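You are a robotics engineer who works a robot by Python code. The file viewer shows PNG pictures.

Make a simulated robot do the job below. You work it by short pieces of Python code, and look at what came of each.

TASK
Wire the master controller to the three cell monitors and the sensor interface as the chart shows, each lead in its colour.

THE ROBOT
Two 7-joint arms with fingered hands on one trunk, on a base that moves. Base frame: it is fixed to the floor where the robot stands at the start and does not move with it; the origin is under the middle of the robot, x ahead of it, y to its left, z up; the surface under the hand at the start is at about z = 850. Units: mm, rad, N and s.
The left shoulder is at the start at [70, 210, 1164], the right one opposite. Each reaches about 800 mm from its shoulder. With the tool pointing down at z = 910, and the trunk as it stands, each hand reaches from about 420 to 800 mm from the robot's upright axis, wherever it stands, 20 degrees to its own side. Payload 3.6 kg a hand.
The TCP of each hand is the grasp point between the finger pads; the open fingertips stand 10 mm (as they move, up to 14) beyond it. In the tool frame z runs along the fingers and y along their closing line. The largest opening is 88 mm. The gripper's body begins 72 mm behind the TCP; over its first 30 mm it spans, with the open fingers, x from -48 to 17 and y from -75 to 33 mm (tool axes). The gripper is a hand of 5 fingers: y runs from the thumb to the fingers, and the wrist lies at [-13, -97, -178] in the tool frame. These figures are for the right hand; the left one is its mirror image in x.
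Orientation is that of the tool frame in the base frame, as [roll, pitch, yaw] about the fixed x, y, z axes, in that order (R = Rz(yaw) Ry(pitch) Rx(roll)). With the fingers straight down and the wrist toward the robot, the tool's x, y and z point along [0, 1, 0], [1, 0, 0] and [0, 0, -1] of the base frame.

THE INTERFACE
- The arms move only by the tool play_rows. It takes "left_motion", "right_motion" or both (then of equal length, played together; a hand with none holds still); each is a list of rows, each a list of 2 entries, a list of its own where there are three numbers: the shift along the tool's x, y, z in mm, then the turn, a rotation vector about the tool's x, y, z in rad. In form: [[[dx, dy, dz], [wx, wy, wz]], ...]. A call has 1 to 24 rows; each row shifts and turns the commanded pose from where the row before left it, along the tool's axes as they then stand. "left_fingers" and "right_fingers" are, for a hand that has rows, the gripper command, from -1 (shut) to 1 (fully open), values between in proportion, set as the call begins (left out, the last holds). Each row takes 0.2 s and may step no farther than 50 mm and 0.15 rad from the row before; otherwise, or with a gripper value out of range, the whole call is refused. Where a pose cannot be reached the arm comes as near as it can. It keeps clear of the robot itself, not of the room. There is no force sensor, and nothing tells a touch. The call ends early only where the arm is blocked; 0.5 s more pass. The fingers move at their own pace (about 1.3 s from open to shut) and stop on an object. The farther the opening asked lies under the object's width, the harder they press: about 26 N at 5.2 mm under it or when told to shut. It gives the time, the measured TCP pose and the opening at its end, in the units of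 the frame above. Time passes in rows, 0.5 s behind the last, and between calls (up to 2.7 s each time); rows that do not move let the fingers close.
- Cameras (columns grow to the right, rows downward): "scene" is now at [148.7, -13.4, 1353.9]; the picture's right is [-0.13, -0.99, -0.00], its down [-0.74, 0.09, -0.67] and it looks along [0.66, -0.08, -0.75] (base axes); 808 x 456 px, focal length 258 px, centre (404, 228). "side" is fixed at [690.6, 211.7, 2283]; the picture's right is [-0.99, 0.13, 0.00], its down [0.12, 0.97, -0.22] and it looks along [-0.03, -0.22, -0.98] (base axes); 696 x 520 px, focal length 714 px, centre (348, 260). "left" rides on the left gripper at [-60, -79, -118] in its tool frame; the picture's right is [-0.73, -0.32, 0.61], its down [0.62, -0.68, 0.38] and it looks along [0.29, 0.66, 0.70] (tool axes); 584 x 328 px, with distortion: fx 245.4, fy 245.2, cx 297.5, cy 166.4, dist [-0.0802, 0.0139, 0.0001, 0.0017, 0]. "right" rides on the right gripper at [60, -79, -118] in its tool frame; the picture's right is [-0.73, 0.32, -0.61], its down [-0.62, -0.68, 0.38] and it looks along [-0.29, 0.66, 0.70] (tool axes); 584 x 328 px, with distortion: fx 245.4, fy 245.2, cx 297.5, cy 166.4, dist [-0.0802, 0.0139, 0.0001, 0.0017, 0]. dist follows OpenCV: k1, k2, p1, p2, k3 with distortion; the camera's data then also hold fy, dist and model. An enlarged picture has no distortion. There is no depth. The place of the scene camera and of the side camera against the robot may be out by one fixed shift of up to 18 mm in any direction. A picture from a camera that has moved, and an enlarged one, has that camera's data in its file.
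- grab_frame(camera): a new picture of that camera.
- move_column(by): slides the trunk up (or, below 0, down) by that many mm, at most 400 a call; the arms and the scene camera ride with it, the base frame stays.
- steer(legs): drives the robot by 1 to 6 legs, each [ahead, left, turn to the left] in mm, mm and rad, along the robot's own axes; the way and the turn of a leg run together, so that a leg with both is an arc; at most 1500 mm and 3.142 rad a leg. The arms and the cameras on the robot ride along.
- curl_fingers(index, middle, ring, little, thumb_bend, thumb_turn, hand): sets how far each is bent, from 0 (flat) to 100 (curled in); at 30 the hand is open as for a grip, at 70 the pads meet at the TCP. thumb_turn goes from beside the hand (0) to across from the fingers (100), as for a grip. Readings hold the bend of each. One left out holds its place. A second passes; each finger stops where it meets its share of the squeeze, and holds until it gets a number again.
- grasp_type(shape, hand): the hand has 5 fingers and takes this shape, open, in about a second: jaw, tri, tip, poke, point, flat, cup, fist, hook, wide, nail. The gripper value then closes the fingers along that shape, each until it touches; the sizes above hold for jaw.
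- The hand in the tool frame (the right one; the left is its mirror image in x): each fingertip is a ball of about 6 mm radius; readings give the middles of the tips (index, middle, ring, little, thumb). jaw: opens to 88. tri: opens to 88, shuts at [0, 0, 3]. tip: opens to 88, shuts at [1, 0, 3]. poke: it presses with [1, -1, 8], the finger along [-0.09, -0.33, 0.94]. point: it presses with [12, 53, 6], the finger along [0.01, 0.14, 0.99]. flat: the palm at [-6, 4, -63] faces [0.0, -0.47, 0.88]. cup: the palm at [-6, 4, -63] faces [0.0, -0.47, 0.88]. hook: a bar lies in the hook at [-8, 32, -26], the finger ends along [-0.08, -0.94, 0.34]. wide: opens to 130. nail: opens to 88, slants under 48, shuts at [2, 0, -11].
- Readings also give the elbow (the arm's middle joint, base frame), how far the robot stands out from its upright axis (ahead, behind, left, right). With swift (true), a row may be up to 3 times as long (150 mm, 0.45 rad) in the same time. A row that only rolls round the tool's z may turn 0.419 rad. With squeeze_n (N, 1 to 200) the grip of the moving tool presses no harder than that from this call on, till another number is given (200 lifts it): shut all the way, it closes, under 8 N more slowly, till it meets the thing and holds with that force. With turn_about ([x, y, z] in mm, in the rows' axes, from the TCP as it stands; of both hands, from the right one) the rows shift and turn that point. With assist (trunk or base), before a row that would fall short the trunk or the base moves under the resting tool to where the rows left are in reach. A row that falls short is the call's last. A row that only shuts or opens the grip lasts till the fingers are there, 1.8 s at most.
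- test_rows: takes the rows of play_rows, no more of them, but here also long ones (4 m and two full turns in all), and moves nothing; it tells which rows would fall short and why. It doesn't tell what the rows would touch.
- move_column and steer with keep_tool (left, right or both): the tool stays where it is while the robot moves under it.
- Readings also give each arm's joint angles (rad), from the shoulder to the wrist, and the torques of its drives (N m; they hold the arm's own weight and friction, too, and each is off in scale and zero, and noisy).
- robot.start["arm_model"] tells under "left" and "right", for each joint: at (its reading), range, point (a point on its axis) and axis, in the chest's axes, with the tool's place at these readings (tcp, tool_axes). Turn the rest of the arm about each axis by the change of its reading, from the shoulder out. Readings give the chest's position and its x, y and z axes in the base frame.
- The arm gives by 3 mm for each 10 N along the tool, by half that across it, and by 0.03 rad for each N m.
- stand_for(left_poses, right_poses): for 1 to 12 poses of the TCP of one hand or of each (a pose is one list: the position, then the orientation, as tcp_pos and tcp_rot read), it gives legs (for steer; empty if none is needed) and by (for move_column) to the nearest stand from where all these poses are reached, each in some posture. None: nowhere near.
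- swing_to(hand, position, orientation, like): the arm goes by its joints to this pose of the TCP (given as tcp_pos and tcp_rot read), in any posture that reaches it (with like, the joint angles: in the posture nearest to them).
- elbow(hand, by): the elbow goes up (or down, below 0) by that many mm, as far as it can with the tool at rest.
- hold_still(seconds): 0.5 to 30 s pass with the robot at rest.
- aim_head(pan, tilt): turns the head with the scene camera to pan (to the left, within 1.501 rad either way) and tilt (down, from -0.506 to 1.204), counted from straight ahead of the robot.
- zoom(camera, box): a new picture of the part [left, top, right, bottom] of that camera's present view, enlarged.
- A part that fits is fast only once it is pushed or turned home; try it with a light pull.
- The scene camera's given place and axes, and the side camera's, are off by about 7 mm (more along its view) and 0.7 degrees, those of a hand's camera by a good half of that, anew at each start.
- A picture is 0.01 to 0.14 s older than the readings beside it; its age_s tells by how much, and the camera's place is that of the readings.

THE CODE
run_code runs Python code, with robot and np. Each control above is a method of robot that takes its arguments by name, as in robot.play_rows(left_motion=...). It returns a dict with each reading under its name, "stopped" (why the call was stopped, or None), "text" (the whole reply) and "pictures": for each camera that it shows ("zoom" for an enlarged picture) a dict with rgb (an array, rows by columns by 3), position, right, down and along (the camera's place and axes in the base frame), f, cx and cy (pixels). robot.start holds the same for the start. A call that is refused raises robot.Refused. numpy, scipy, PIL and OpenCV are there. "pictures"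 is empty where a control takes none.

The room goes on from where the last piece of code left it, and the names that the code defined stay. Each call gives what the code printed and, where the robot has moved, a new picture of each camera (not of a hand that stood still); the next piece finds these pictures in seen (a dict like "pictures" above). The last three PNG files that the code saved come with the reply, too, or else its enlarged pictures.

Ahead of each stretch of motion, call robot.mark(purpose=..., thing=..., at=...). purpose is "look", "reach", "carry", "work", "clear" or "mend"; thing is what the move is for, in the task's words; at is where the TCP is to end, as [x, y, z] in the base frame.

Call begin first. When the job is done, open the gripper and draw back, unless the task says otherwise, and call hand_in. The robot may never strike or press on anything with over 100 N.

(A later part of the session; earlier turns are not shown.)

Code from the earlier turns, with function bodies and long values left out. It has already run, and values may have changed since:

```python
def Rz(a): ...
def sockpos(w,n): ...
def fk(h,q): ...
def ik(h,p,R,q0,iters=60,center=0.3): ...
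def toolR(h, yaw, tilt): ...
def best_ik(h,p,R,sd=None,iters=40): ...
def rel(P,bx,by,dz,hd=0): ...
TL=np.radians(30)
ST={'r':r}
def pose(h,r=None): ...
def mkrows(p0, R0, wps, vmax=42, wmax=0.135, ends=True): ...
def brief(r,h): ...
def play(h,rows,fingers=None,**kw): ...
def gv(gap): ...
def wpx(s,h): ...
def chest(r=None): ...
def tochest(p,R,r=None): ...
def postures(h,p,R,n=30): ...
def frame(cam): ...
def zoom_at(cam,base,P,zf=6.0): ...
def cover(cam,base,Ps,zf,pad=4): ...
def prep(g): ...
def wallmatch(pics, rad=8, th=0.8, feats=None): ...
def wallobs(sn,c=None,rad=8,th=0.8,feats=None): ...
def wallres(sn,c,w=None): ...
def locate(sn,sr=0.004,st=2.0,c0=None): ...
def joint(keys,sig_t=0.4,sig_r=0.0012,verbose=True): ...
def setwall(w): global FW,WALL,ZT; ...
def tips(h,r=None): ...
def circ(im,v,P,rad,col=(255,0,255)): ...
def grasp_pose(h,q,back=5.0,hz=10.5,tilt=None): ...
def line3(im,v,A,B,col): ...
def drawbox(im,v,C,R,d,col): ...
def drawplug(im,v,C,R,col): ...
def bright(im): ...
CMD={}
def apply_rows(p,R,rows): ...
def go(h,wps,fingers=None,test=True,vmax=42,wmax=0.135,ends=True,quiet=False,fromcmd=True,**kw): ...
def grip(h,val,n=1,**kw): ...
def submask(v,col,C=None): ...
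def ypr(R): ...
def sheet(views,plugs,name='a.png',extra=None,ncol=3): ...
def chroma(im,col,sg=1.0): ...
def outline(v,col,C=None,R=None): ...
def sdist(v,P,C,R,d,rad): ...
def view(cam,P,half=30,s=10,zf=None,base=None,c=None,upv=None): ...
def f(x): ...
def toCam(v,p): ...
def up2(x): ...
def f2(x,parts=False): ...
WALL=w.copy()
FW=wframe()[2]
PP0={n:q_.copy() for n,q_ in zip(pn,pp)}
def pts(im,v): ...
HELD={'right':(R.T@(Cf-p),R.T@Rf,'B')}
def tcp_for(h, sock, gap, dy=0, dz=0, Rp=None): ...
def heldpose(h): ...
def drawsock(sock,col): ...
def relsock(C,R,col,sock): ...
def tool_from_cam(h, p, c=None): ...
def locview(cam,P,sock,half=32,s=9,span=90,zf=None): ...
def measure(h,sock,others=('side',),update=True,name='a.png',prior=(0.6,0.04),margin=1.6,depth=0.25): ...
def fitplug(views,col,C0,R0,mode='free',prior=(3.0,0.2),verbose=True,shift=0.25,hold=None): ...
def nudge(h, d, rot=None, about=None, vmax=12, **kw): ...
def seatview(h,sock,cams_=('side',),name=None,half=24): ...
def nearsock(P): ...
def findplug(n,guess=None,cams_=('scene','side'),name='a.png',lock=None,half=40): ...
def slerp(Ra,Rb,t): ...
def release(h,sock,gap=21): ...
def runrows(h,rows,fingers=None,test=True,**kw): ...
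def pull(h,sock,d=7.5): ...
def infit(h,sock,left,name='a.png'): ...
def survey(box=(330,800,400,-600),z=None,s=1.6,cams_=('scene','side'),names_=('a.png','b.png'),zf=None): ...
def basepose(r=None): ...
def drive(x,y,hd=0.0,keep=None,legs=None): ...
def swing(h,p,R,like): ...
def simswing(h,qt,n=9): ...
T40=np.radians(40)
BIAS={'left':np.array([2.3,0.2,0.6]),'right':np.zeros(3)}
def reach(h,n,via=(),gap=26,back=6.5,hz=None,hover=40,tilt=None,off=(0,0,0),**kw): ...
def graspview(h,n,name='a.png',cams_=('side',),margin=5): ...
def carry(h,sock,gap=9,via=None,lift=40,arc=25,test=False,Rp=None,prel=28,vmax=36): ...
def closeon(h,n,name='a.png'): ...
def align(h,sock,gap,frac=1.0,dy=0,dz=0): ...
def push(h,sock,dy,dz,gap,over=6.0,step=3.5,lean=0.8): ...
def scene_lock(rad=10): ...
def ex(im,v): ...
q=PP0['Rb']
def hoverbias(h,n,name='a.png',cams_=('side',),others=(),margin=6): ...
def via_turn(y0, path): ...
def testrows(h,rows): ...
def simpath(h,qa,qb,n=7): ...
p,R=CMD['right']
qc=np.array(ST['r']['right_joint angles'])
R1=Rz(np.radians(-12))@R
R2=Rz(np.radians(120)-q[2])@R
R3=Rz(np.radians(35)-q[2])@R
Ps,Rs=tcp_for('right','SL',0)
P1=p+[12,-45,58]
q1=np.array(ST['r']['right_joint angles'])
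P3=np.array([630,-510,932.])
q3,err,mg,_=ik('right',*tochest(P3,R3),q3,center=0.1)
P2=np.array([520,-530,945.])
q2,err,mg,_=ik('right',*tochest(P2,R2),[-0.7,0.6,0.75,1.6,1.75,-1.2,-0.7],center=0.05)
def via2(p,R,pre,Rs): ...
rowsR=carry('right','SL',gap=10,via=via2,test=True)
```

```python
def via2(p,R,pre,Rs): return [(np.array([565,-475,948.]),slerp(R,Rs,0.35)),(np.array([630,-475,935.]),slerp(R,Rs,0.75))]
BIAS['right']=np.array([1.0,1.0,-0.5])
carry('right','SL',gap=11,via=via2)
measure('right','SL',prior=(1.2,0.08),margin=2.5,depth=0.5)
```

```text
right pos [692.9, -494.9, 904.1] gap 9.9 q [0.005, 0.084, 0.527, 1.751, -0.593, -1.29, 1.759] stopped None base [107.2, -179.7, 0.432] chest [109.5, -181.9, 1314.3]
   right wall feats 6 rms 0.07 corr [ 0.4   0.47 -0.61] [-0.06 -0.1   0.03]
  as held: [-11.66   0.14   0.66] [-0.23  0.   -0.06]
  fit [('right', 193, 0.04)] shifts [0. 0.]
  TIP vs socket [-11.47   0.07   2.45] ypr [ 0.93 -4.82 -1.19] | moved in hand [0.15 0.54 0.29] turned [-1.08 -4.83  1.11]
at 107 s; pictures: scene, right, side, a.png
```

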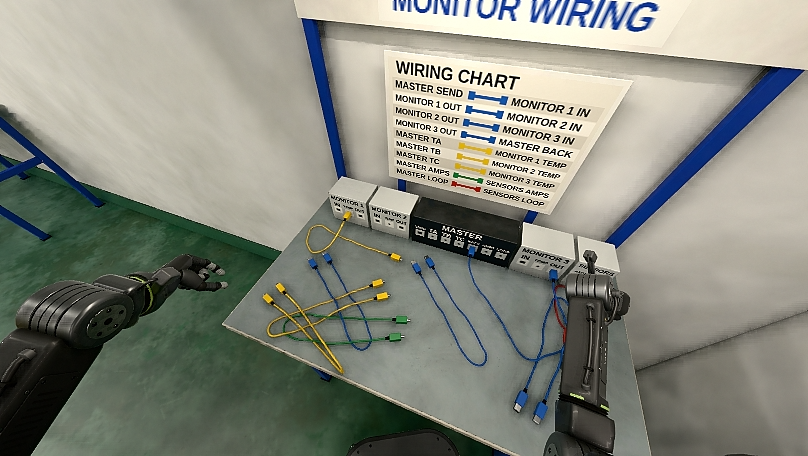

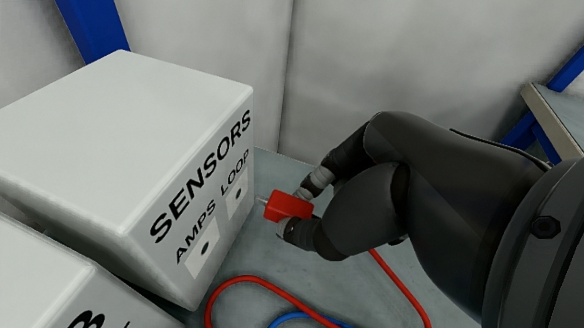

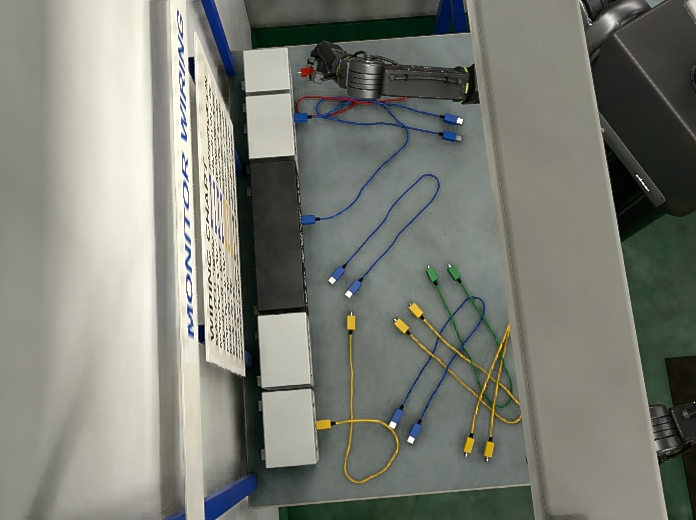

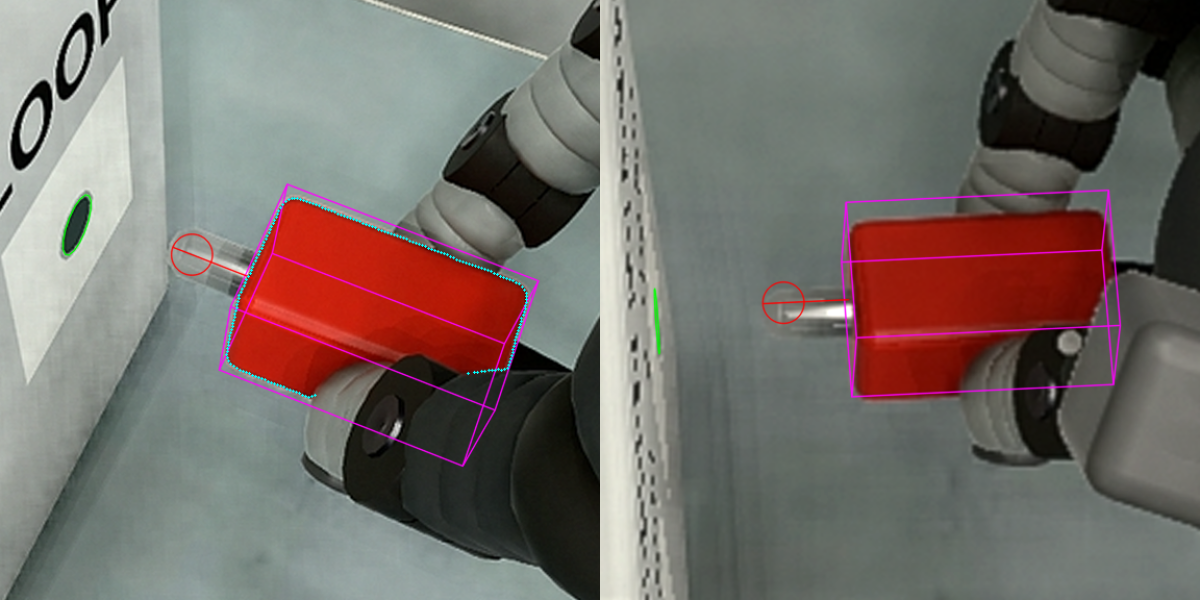

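```python
def plugin(h,sock,frac=1.0,over=6.0,tol=1.4):
    Pn,Rn=align(h,sock,2.8,frac); go(h,[(Pn,Rn)],wmax=0.06,vmax=8)
    e,a=measure(h,sock,depth=0.4,name='b.png')
    if max(abs(e[1]),abs(e[2]))>tol or np.abs(a[:2]).max()>3.5 or abs(a[2])>5: print('NOT PUSHED'); return False
    push(h,sock,-e[1],-e[2],-e[0],over); seatview(h,sock,name='a.png'); return True
plugin('right','SL')
```

```text
right pos [701.6, -495.4, 902.5] gap 10.0 q [0.068, 0.126, 0.522, 1.7, -0.56, -1.384, 1.707] stopped None base [107.2, -179.7, 0.432] chest [110.0, -182.0, 1314.0]
  err [-0.97  0.49 -1.52] [0.19 0.08 0.03] 2 rows
   right wall feats 6 rms 0.08 corr [ 0.    0.88 -0.93] [-0.07 -0.1   0.04]
  as held: [-3.99  0.16  0.45] [ 0.28 -0.05  0.17]
  fit [('right', 194, 0.04)] shifts [0. 0.]
  TIP vs socket [-3.78  0.05  0.57] ypr [ 0.16 -0.45  0.38] | moved in hand [0.16 0.06 0.13] turned [ 0.21 -0.4  -0.12]
right pos [714.3, -497.3, 904.0] gap 8.5 q [0.122, 0.148, 0.517, 1.625, -0.569, -1.377, 1.712] stopped None base [107.0, -179.7, 0.432] chest [106.5, -181.3, 1314.5]
  give [-7.2  -1.62  0.55] torques [12.98, 6.6, -3.15, 6.12, 0.51, 3.2, 0.46] tips [0.4, 11.2, 3.7] [-4.0, -10.1, 1.9]
at 109 s; pictures: scene, right, side, b.png, a.png
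```

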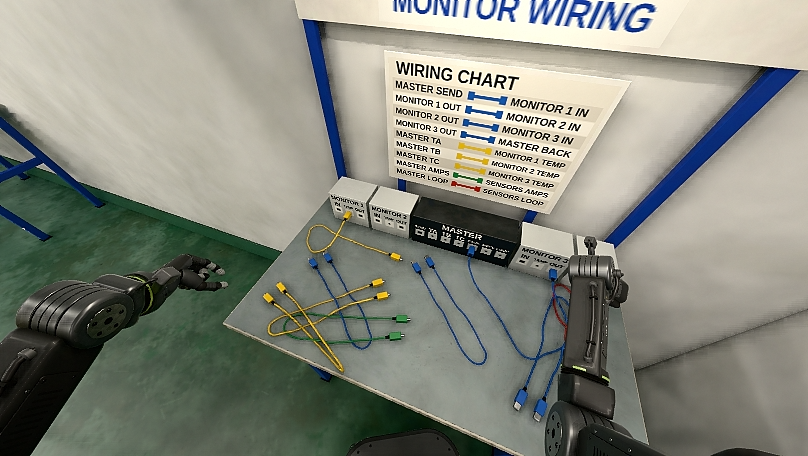

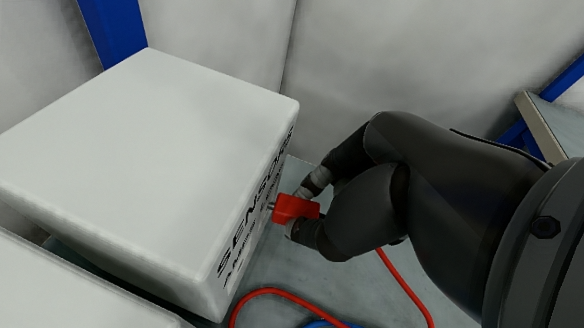

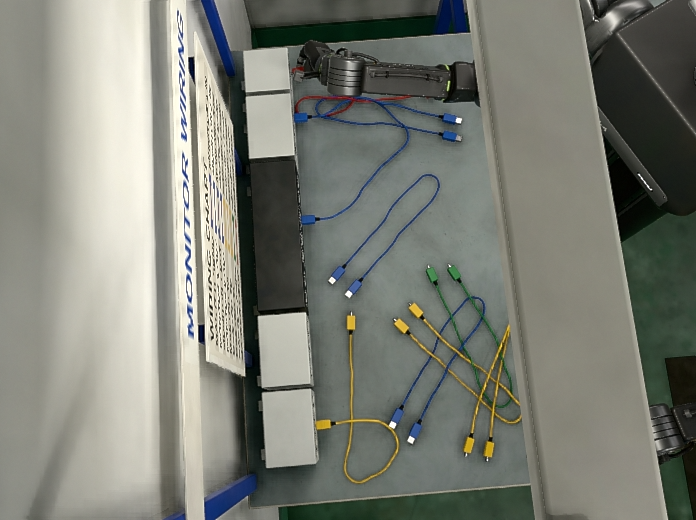

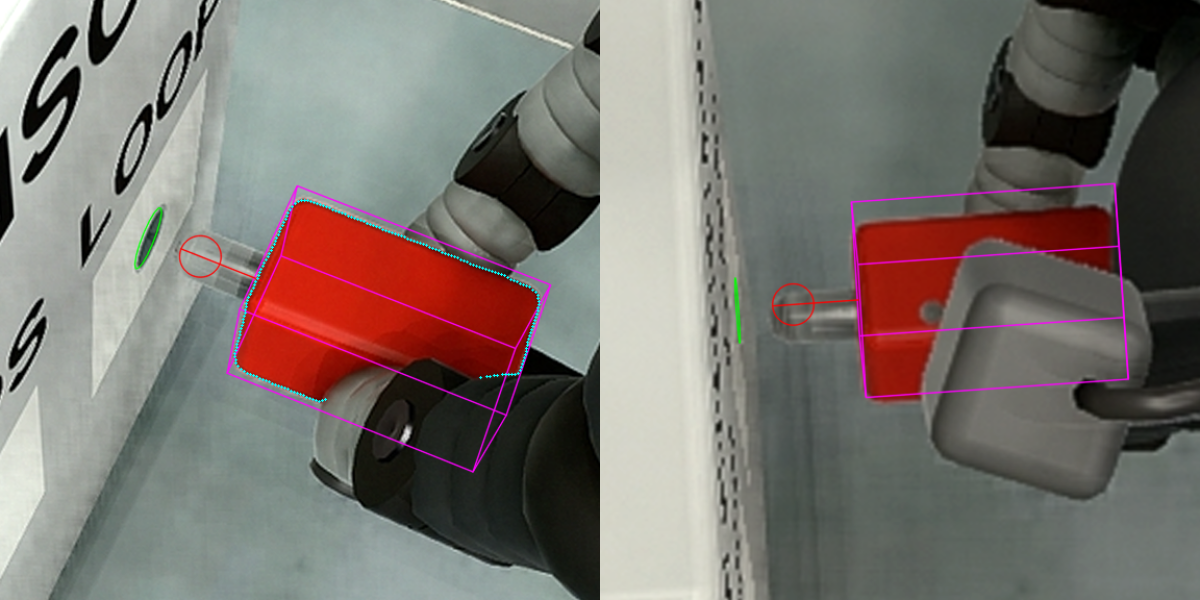

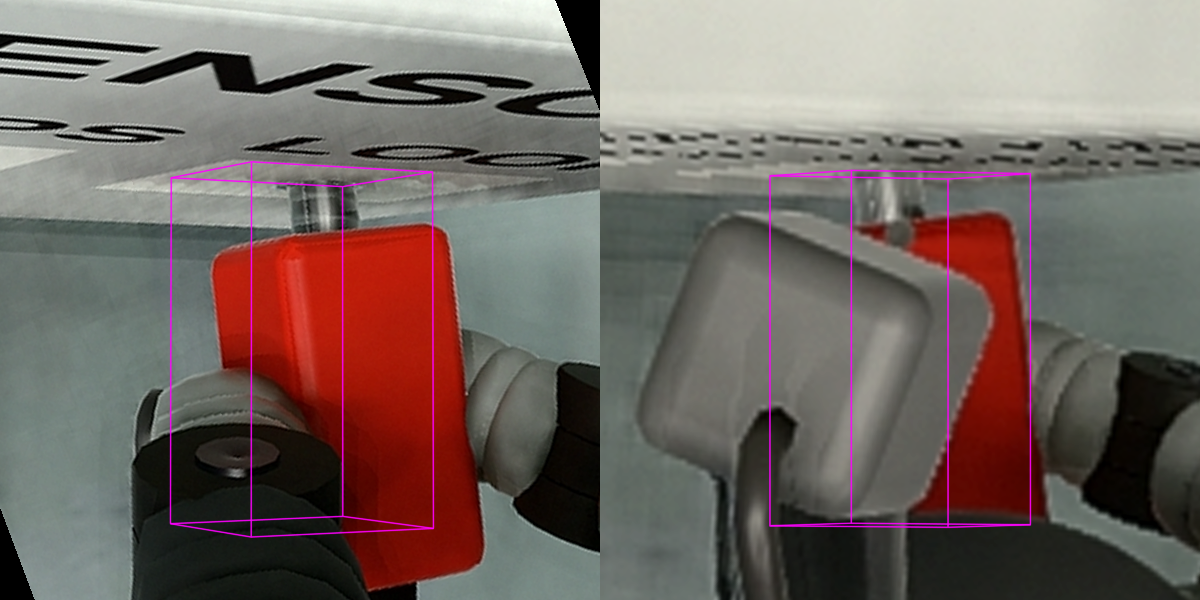

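```python
def shifts(h,ds):
    p,R=CMD[h]; W=Rz(WALL[3])
    r=runrows(h,[[(R.T@W@np.array(x,float)).tolist(),[0,0,0]] for x in ds])
    print('  give',W.T@(pose(h)[0]-CMD[h][0]),'torques',r[h+'_joint torques'],'tips',r[h+'_fingertips'][0],r[h+'_fingertips'][4]); return r
robot.mark(purpose='mend',thing='red plug into SENSORS LOOP',at=pose('right')[0].tolist())
shifts('right',[[-3,1.4,0],[0,1.2,0],[1.5,0,0],[1.5,0,0]])
seatview('right','SL',name='a.png');
```

```text
right pos [718.5, -494.2, 904.2] gap 8.4 q [0.127, 0.145, 0.515, 1.621, -0.574, -1.375, 1.714] stopped None base [107.2, -179.7, 0.432] chest [107.2, -181.9, 1313.2]
  give [-3.15 -0.93  0.75] torques [12.36, 6.02, -2.81, 6.08, 0.45, 2.65, 0.37] tips [0.4, 11.2, 3.7] [-1.0, -9.9, 1.6]
at 111 s; pictures: scene, side, a.png
```

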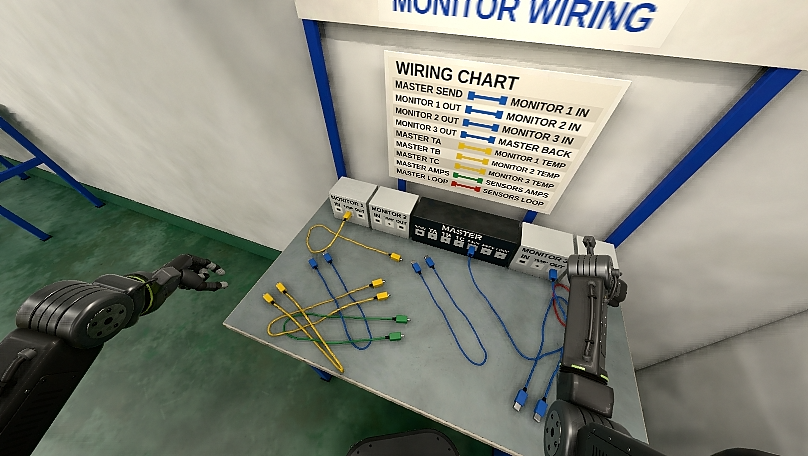

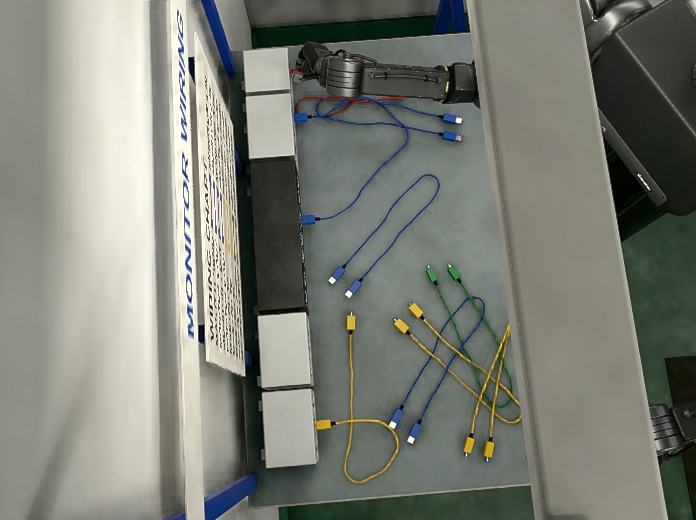

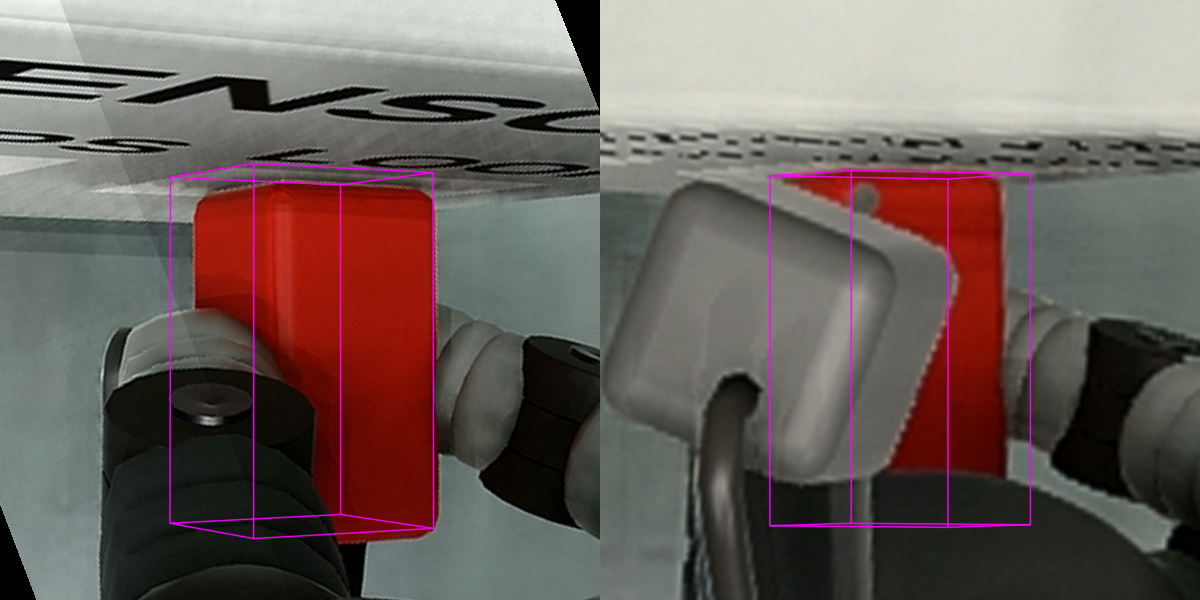

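```python
robot.mark(purpose='work',thing='red plug in SENSORS LOOP',at=pose('right')[0].tolist())
shifts('right',[[-3,-0.5,0],[-3,-0.5,0],[-2,0,0]])
seatview('right','SL',name='a.png');
```

```text
right pos [713.1, -494.8, 903.3] gap 8.4 q [0.11, 0.138, 0.518, 1.648, -0.571, -1.374, 1.709] stopped None base [107.3, -179.7, 0.434] chest [111.2, -180.9, 1313.8]
  give [-0.51 -0.78 -0.15] torques [7.12, 4.73, -0.58, 5.05, -0.13, 0.58, 0.15] tips [0.4, 11.2, 3.7] [1.1, -10.6, 2.2]
at 112 s; pictures: scene, side, a.png
```

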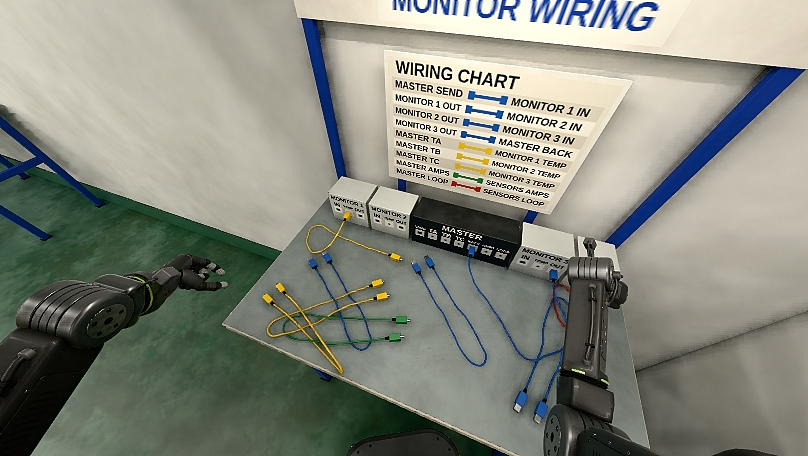

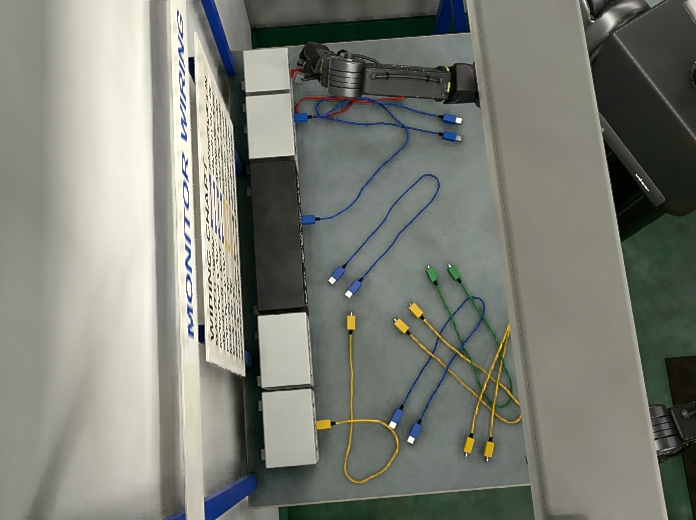

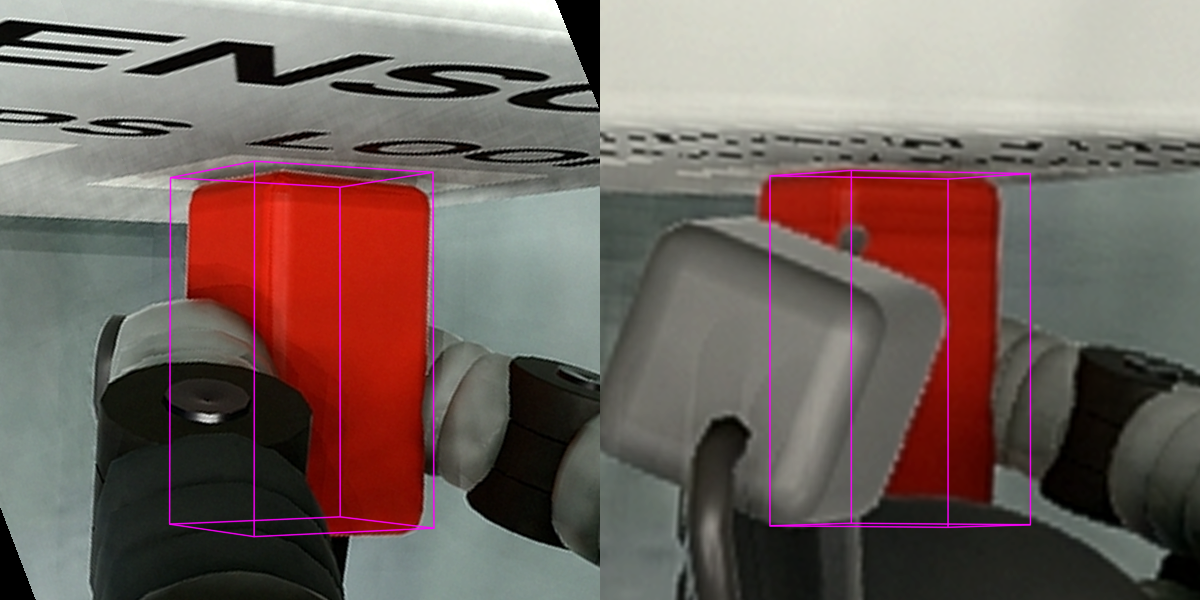

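```python
shifts('right',[[-2.5,-0.5,0]])
seatview('right','SL',name='a.png')
survey((370,560,-300,-520),s=4,names_=('b.png','c.png'));
```

```text
right pos [712.5, -493.3, 903.9] gap 8.4 q [0.101, 0.133, 0.52, 1.658, -0.569, -1.372, 1.709] stopped None base [107.3, -179.7, 0.434] chest [113.3, -180.4, 1313.8]
  give [1.32 1.2  0.45] torques [4.95, 4.6, 0.55, 4.68, -0.45, -0.23, 0.1] tips [1.6, 9.7, 3.5] [4.2, -11.0, 2.0]
at 112 s; pictures: scene, side, a.png, b.png, c.png
```

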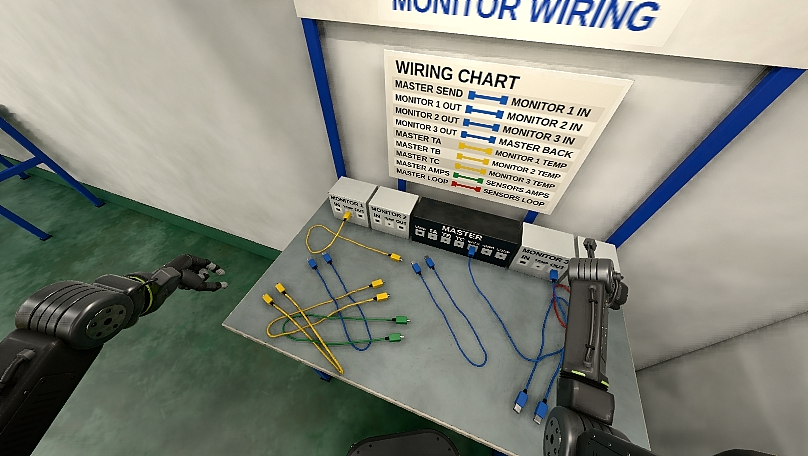

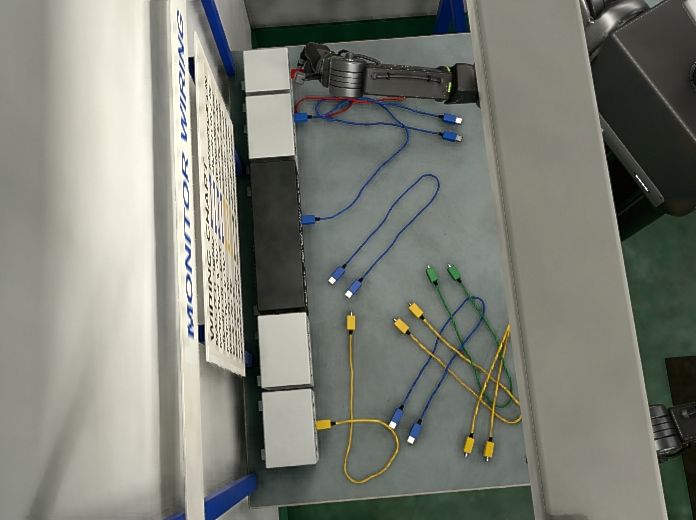

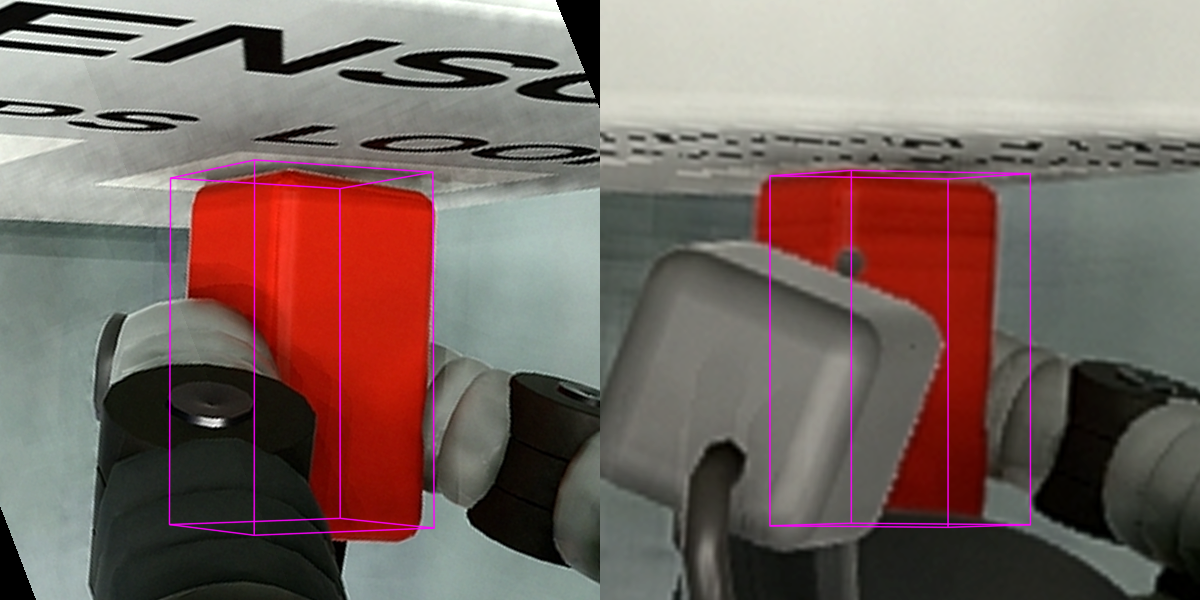

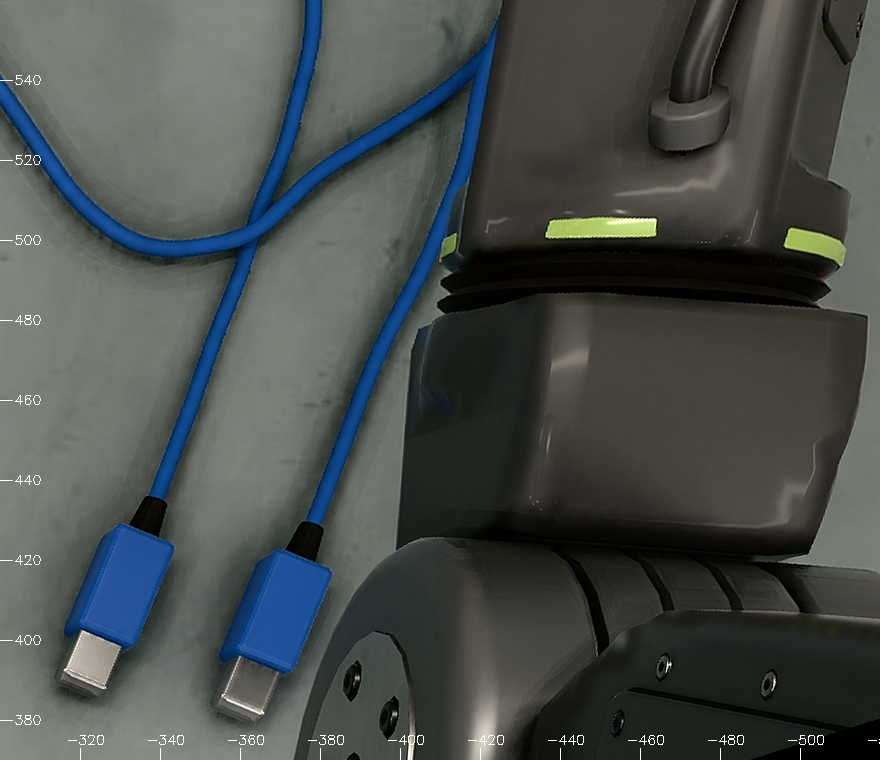

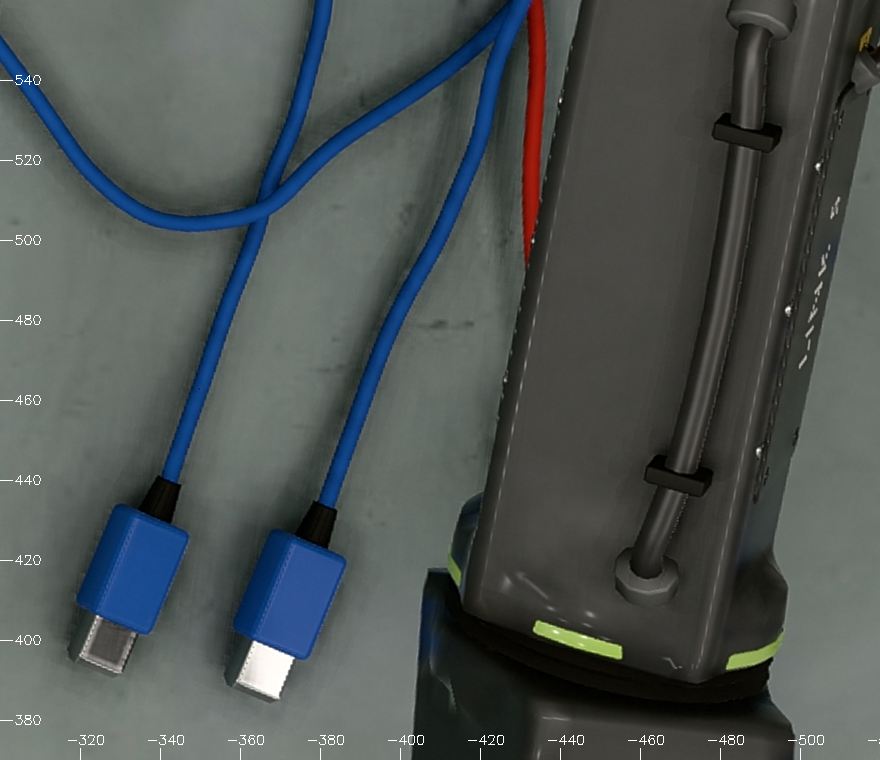

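```python
via=release('right','SL')
robot.mark(purpose='reach',thing='plug of the red lead',at=[440,-420,861])
go('right',via+[(np.array([600,-510,965.]),toolR('right',np.radians(55),TL)),(np.array([510,-510,960.]),toolR('right',np.radians(115),TL))],fingers=None)
LK=scene_lock()
findplug('Ra',(437,-418,175),lock=LK); seatview(None,'SL',('scene','side'),'b.png',half=30)
survey((370,760,-230,-580),s=2.4,cams_=('scene',),names_=('c.png',));
```

```text
released gap 22.0 [712.3, -493.4, 904.6]
right pos [509.3, -508.4, 960.2] gap 23.2 q [-0.904, 0.588, 0.902, 1.813, 1.759, -1.183, -0.543] stopped None base [107.2, -179.7, 0.432] chest [109.9, -182.6, 1313.2]
  err [-0.7  1.6  0.2] [-0.03  0.13  0.07] 19 rows
  scene feats 46 rms 0.05 corr [ 3.65 -3.73  3.22] [-0.01  0.08 -0.08]
  fit [('scene', 303, 0.08), ('side', 289, 0.07)] shifts [ 0.01 -0.1   0.06 -0.12]
Ra [ 439.96 -434.93  857.38] yaw -175.7 | free fit [ 439.99 -435.39  856.29] [-175.94   -0.45    1.49]
at 117 s; pictures: scene, right, side, a.png, b.png, c.png
```

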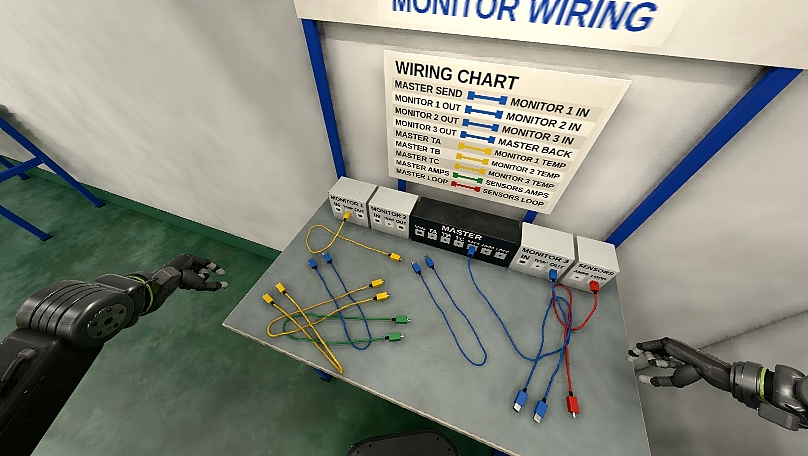

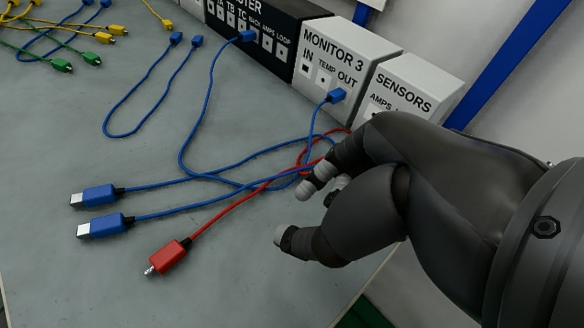

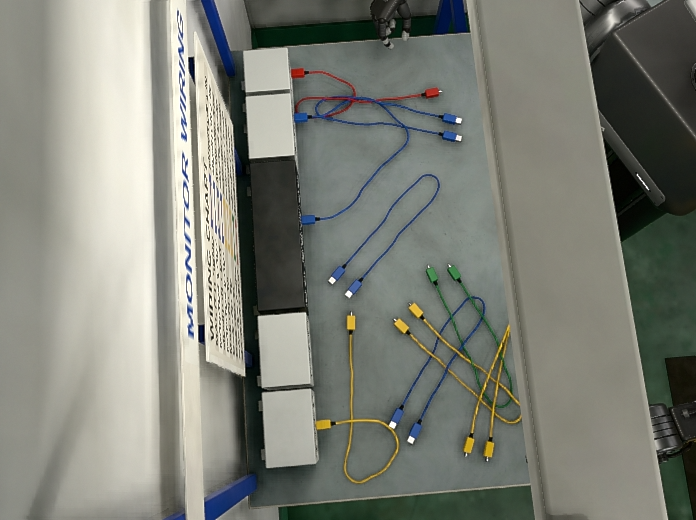

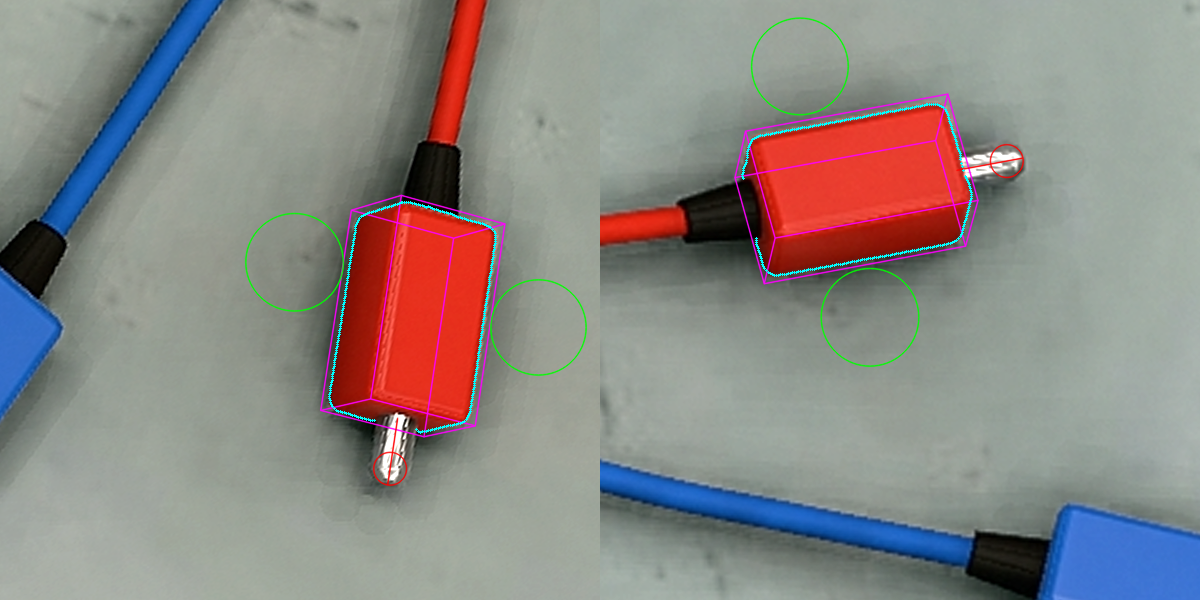

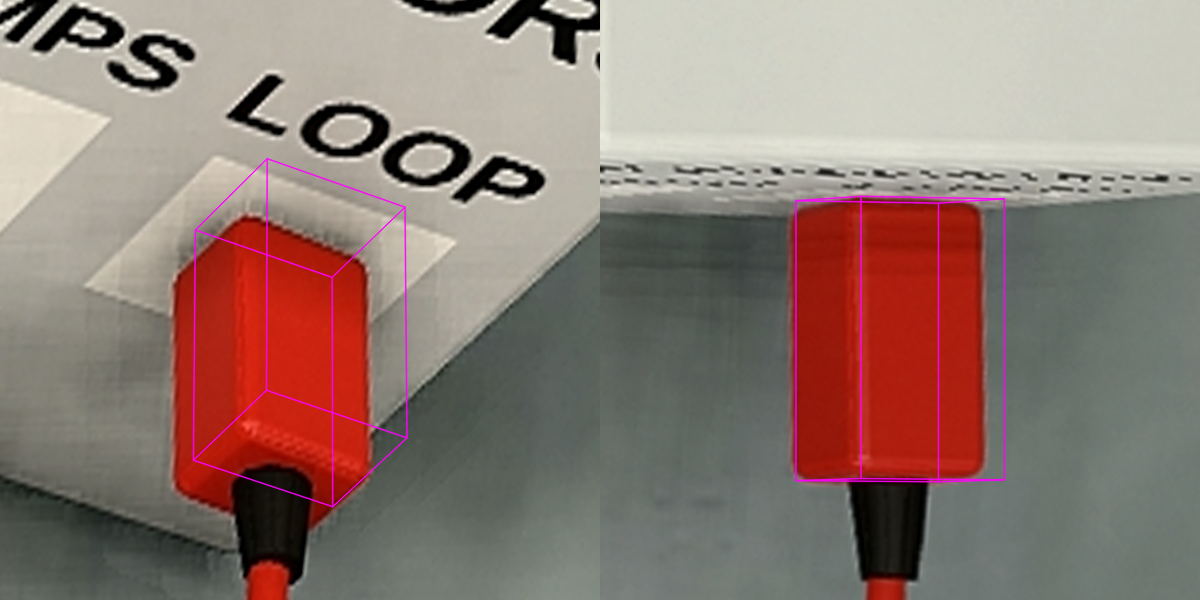

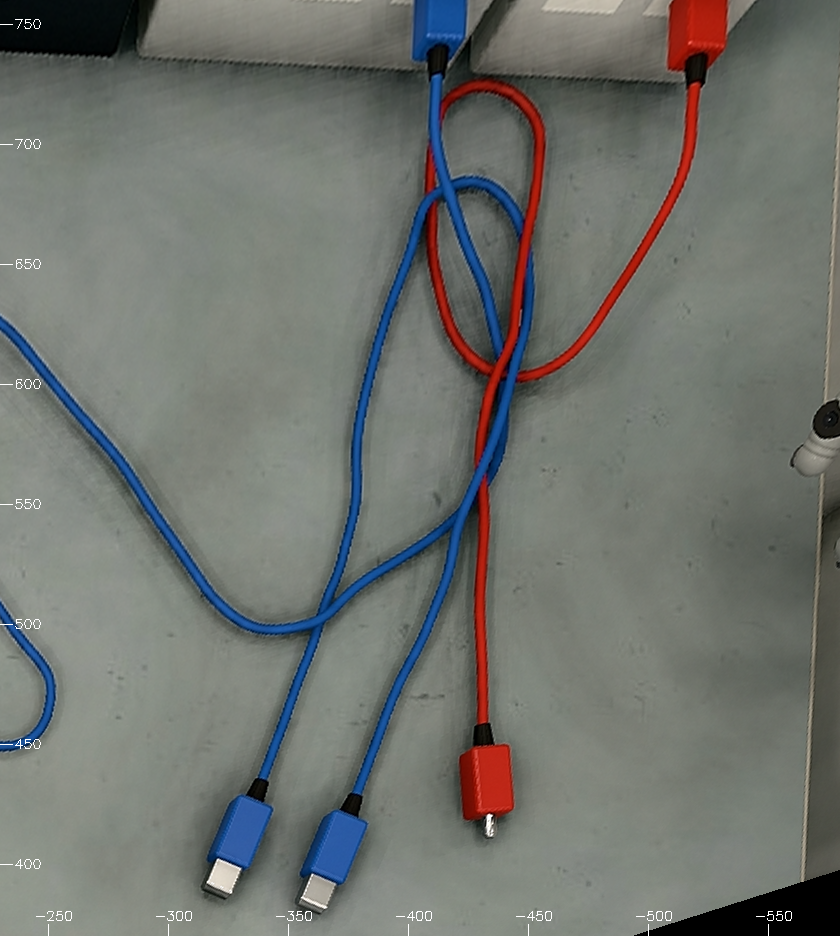

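```python
PP0['Ra'][2]%=2*np.pi
findplug('B4b',(412,-372,160),lock=LK); findplug('B4a',(418,-332,155),lock=LK,name='b.png')
sdP=[np.array([-0.8,0.9,0.5,1.6,1.9,-1.2,-1.0]),np.array([0.06,1.36,-0.93,1.61,2.08,-1.17,-1.59])]; sdI=[np.array([0.3,0.15,0.3,1.4,-0.55,-1.1,1.7])]
def margins(n,sock,bx_,by_,hd,tl=30,dz_=150,h='right'):
    q=PP0[n]; hd=np.radians(hd); tl=np.radians(tl)
    a=best_ik(h,rel([q[0],q[1],860],bx_,by_,dz_,hd),toolR(h,q[2]-hd,tl),sdP)[0]
    b=best_ik(h,rel(sockpos(WALL,sock)-FW*20,bx_,by_,dz_,hd),toolR(h,WALL[3]-hd,tl),sdI)[0]
    return round(float(a),2),round(float(b),2)
for n,sock in(('B4b','M3IN'),('Ra','LOOP')):
  for tl in(30,40):
    for bx_,hd in[(100,0),(110,25),(80,45)]:
        print(n,tl,bx_,hd,[margins(n,sock,bx_,by_,hd,tl) for by_ in(-150,-100,-50,0,50,100)])
```

```text
fit [('scene', 231, 0.08), ('side', 291, 0.05)] shifts [ 0.03 -0.09  0.05 -0.03]
B4b [ 412.03 -371.39  857.38] yaw 157.6 | free fit [ 412.04 -371.59  856.85] [157.5   -0.34   0.59]
  fit [('scene', 227, 0.07), ('side', 291, 0.06)] shifts [ 0.01 -0.08  0.03 -0.02]
B4a [ 418.24 -332.27  857.38] yaw 157.5 | free fit [ 418.26 -332.4   856.99] [157.29  -0.59   0.09]
B4b 30 100 0 [(0.42, 0.1), (0.35, 0.15), (0.27, 0.21), (0.17, 0.26), (0.06, 0.32), (-1.0, 0.38)]
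B4b 30 110 25 [(0.28, 0.14), (0.22, 0.19), (0.15, 0.25), (0.08, 0.31), (0.06, 0.35), (-1.0, 0.37)]
B4b 30 80 45 [(0.1, 0.21), (0.07, 0.27), (0.01, 0.36), (-1.0, 0.37), (-1.0, 0.36), (-1.0, 0.38)]
B4b 40 100 0 [(0.28, 0.16), (0.21, 0.22), (0.12, 0.28), (0.01, 0.34), (-1.0, 0.4), (-1.0, 0.47)]
B4b 40 110 25 [(0.34, 0.2), (0.26, 0.25), (0.23, 0.31), (0.05, 0.37), (-1.0, 0.44), (-1.0, 0.49)]
B4b 40 80 45 [(0.09, 0.24), (0.02, 0.3), (-1.0, 0.37), (-1.0, 0.45), (-1.0, 0.49), (-1.0, 0.54)]
Ra 30 100 0 [(0.11, 0.04), (0.04, 0.1), (-1.0, 0.15), (-1.0, 0.2), (-1.0, 0.25), (-1.0, 0.31)]
Ra 30 110 25 [(0.38, 0.09), (0.3, 0.13), (0.18, 0.18), (0.01, 0.24), (-1.0, 0.3), (-1.0, 0.34)]
Ra 30 80 45 [(0.03, 0.15), (-1.0, 0.2), (-1.0, 0.26), (-1.0, 0.35), (-1.0, 0.38), (-1.0, 0.37)]
Ra 40 100 0 [(-1.0, 0.08), (-1.0, 0.15), (-1.0, 0.21), (-1.0, 0.27), (-1.0, 0.33), (-1.0, 0.39)]
Ra 40 110 25 [(0.16, 0.15), (0.07, 0.2), (-1.0, 0.25), (-1.0, 0.3), (-1.0, 0.36), (-1.0, 0.43)]
Ra 40 80 45 [(0.01, 0.19), (0.0, 0.24), (-1.0, 0.29), (-1.0, 0.36), (-1.0, 0.44), (-1.0, 0.49)]
at 117 s; pictures: a.png, b.png
```

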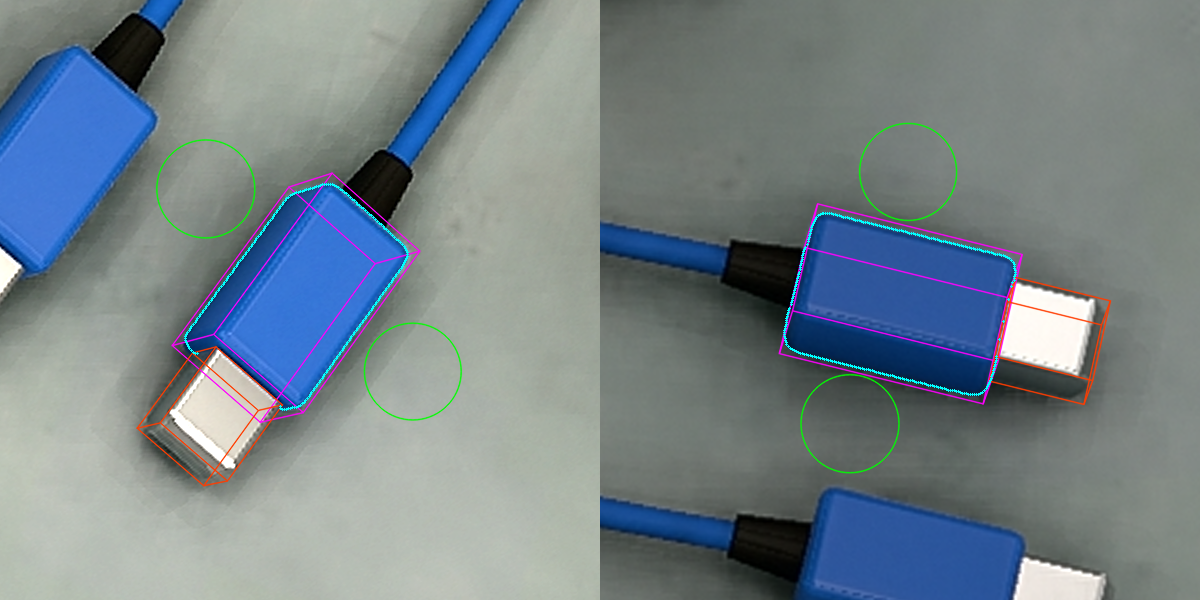

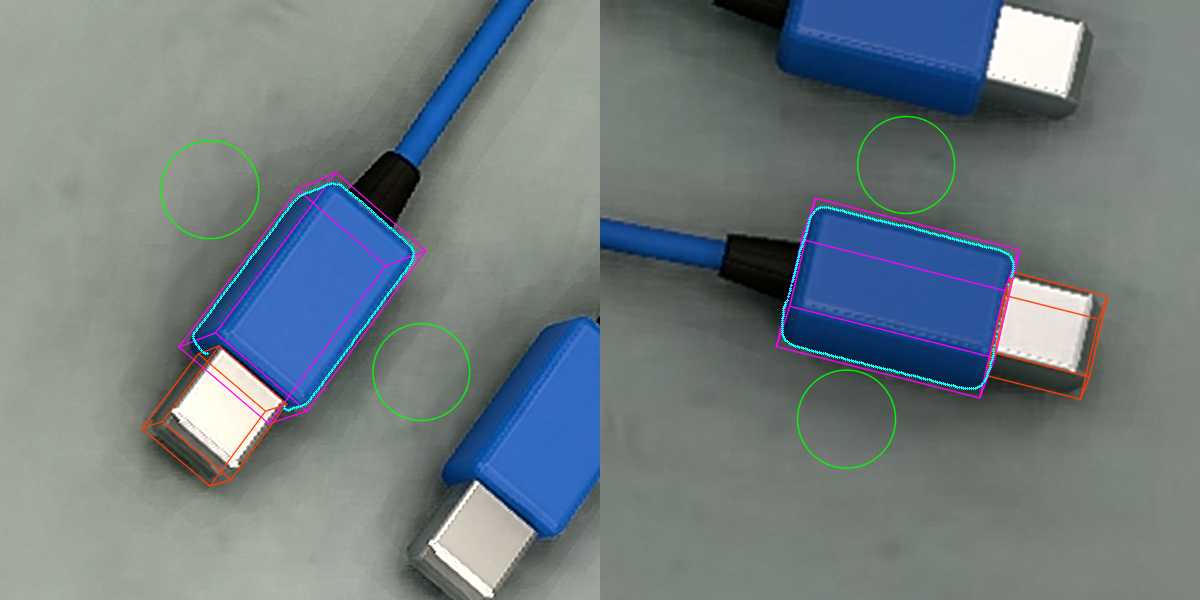

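```python
BIAS['right']=np.array([0.8,0.5,-0.5])
try:
    reach('right','B4b',tilt=T40,gap=25,hover=45)
    graspview('right','B4b')
except RuntimeError as e: print(e)
```

```text
right pos [418.2, -375.5, 861.2] gap 26.5 q [-0.703, 0.827, 0.173, 1.723, 1.847, -1.199, -0.948] stopped None base [107.2, -179.7, 0.432] chest [111.4, -182.1, 1313.7]
  grasp err (plug axes) [-1.32  0.68  0.51]
  fit [('right', 164, 0.08)] shifts [ 0. -0.]
  plug in tool [4.24 0.08 7.17] | plug minus TCP (plug axes) [ 7.86 -0.13 -2.76] | seen minus known [-0.68 -1.74  1.26] dyaw 0.5
at 120 s; pictures: scene, right, side, a.png
```

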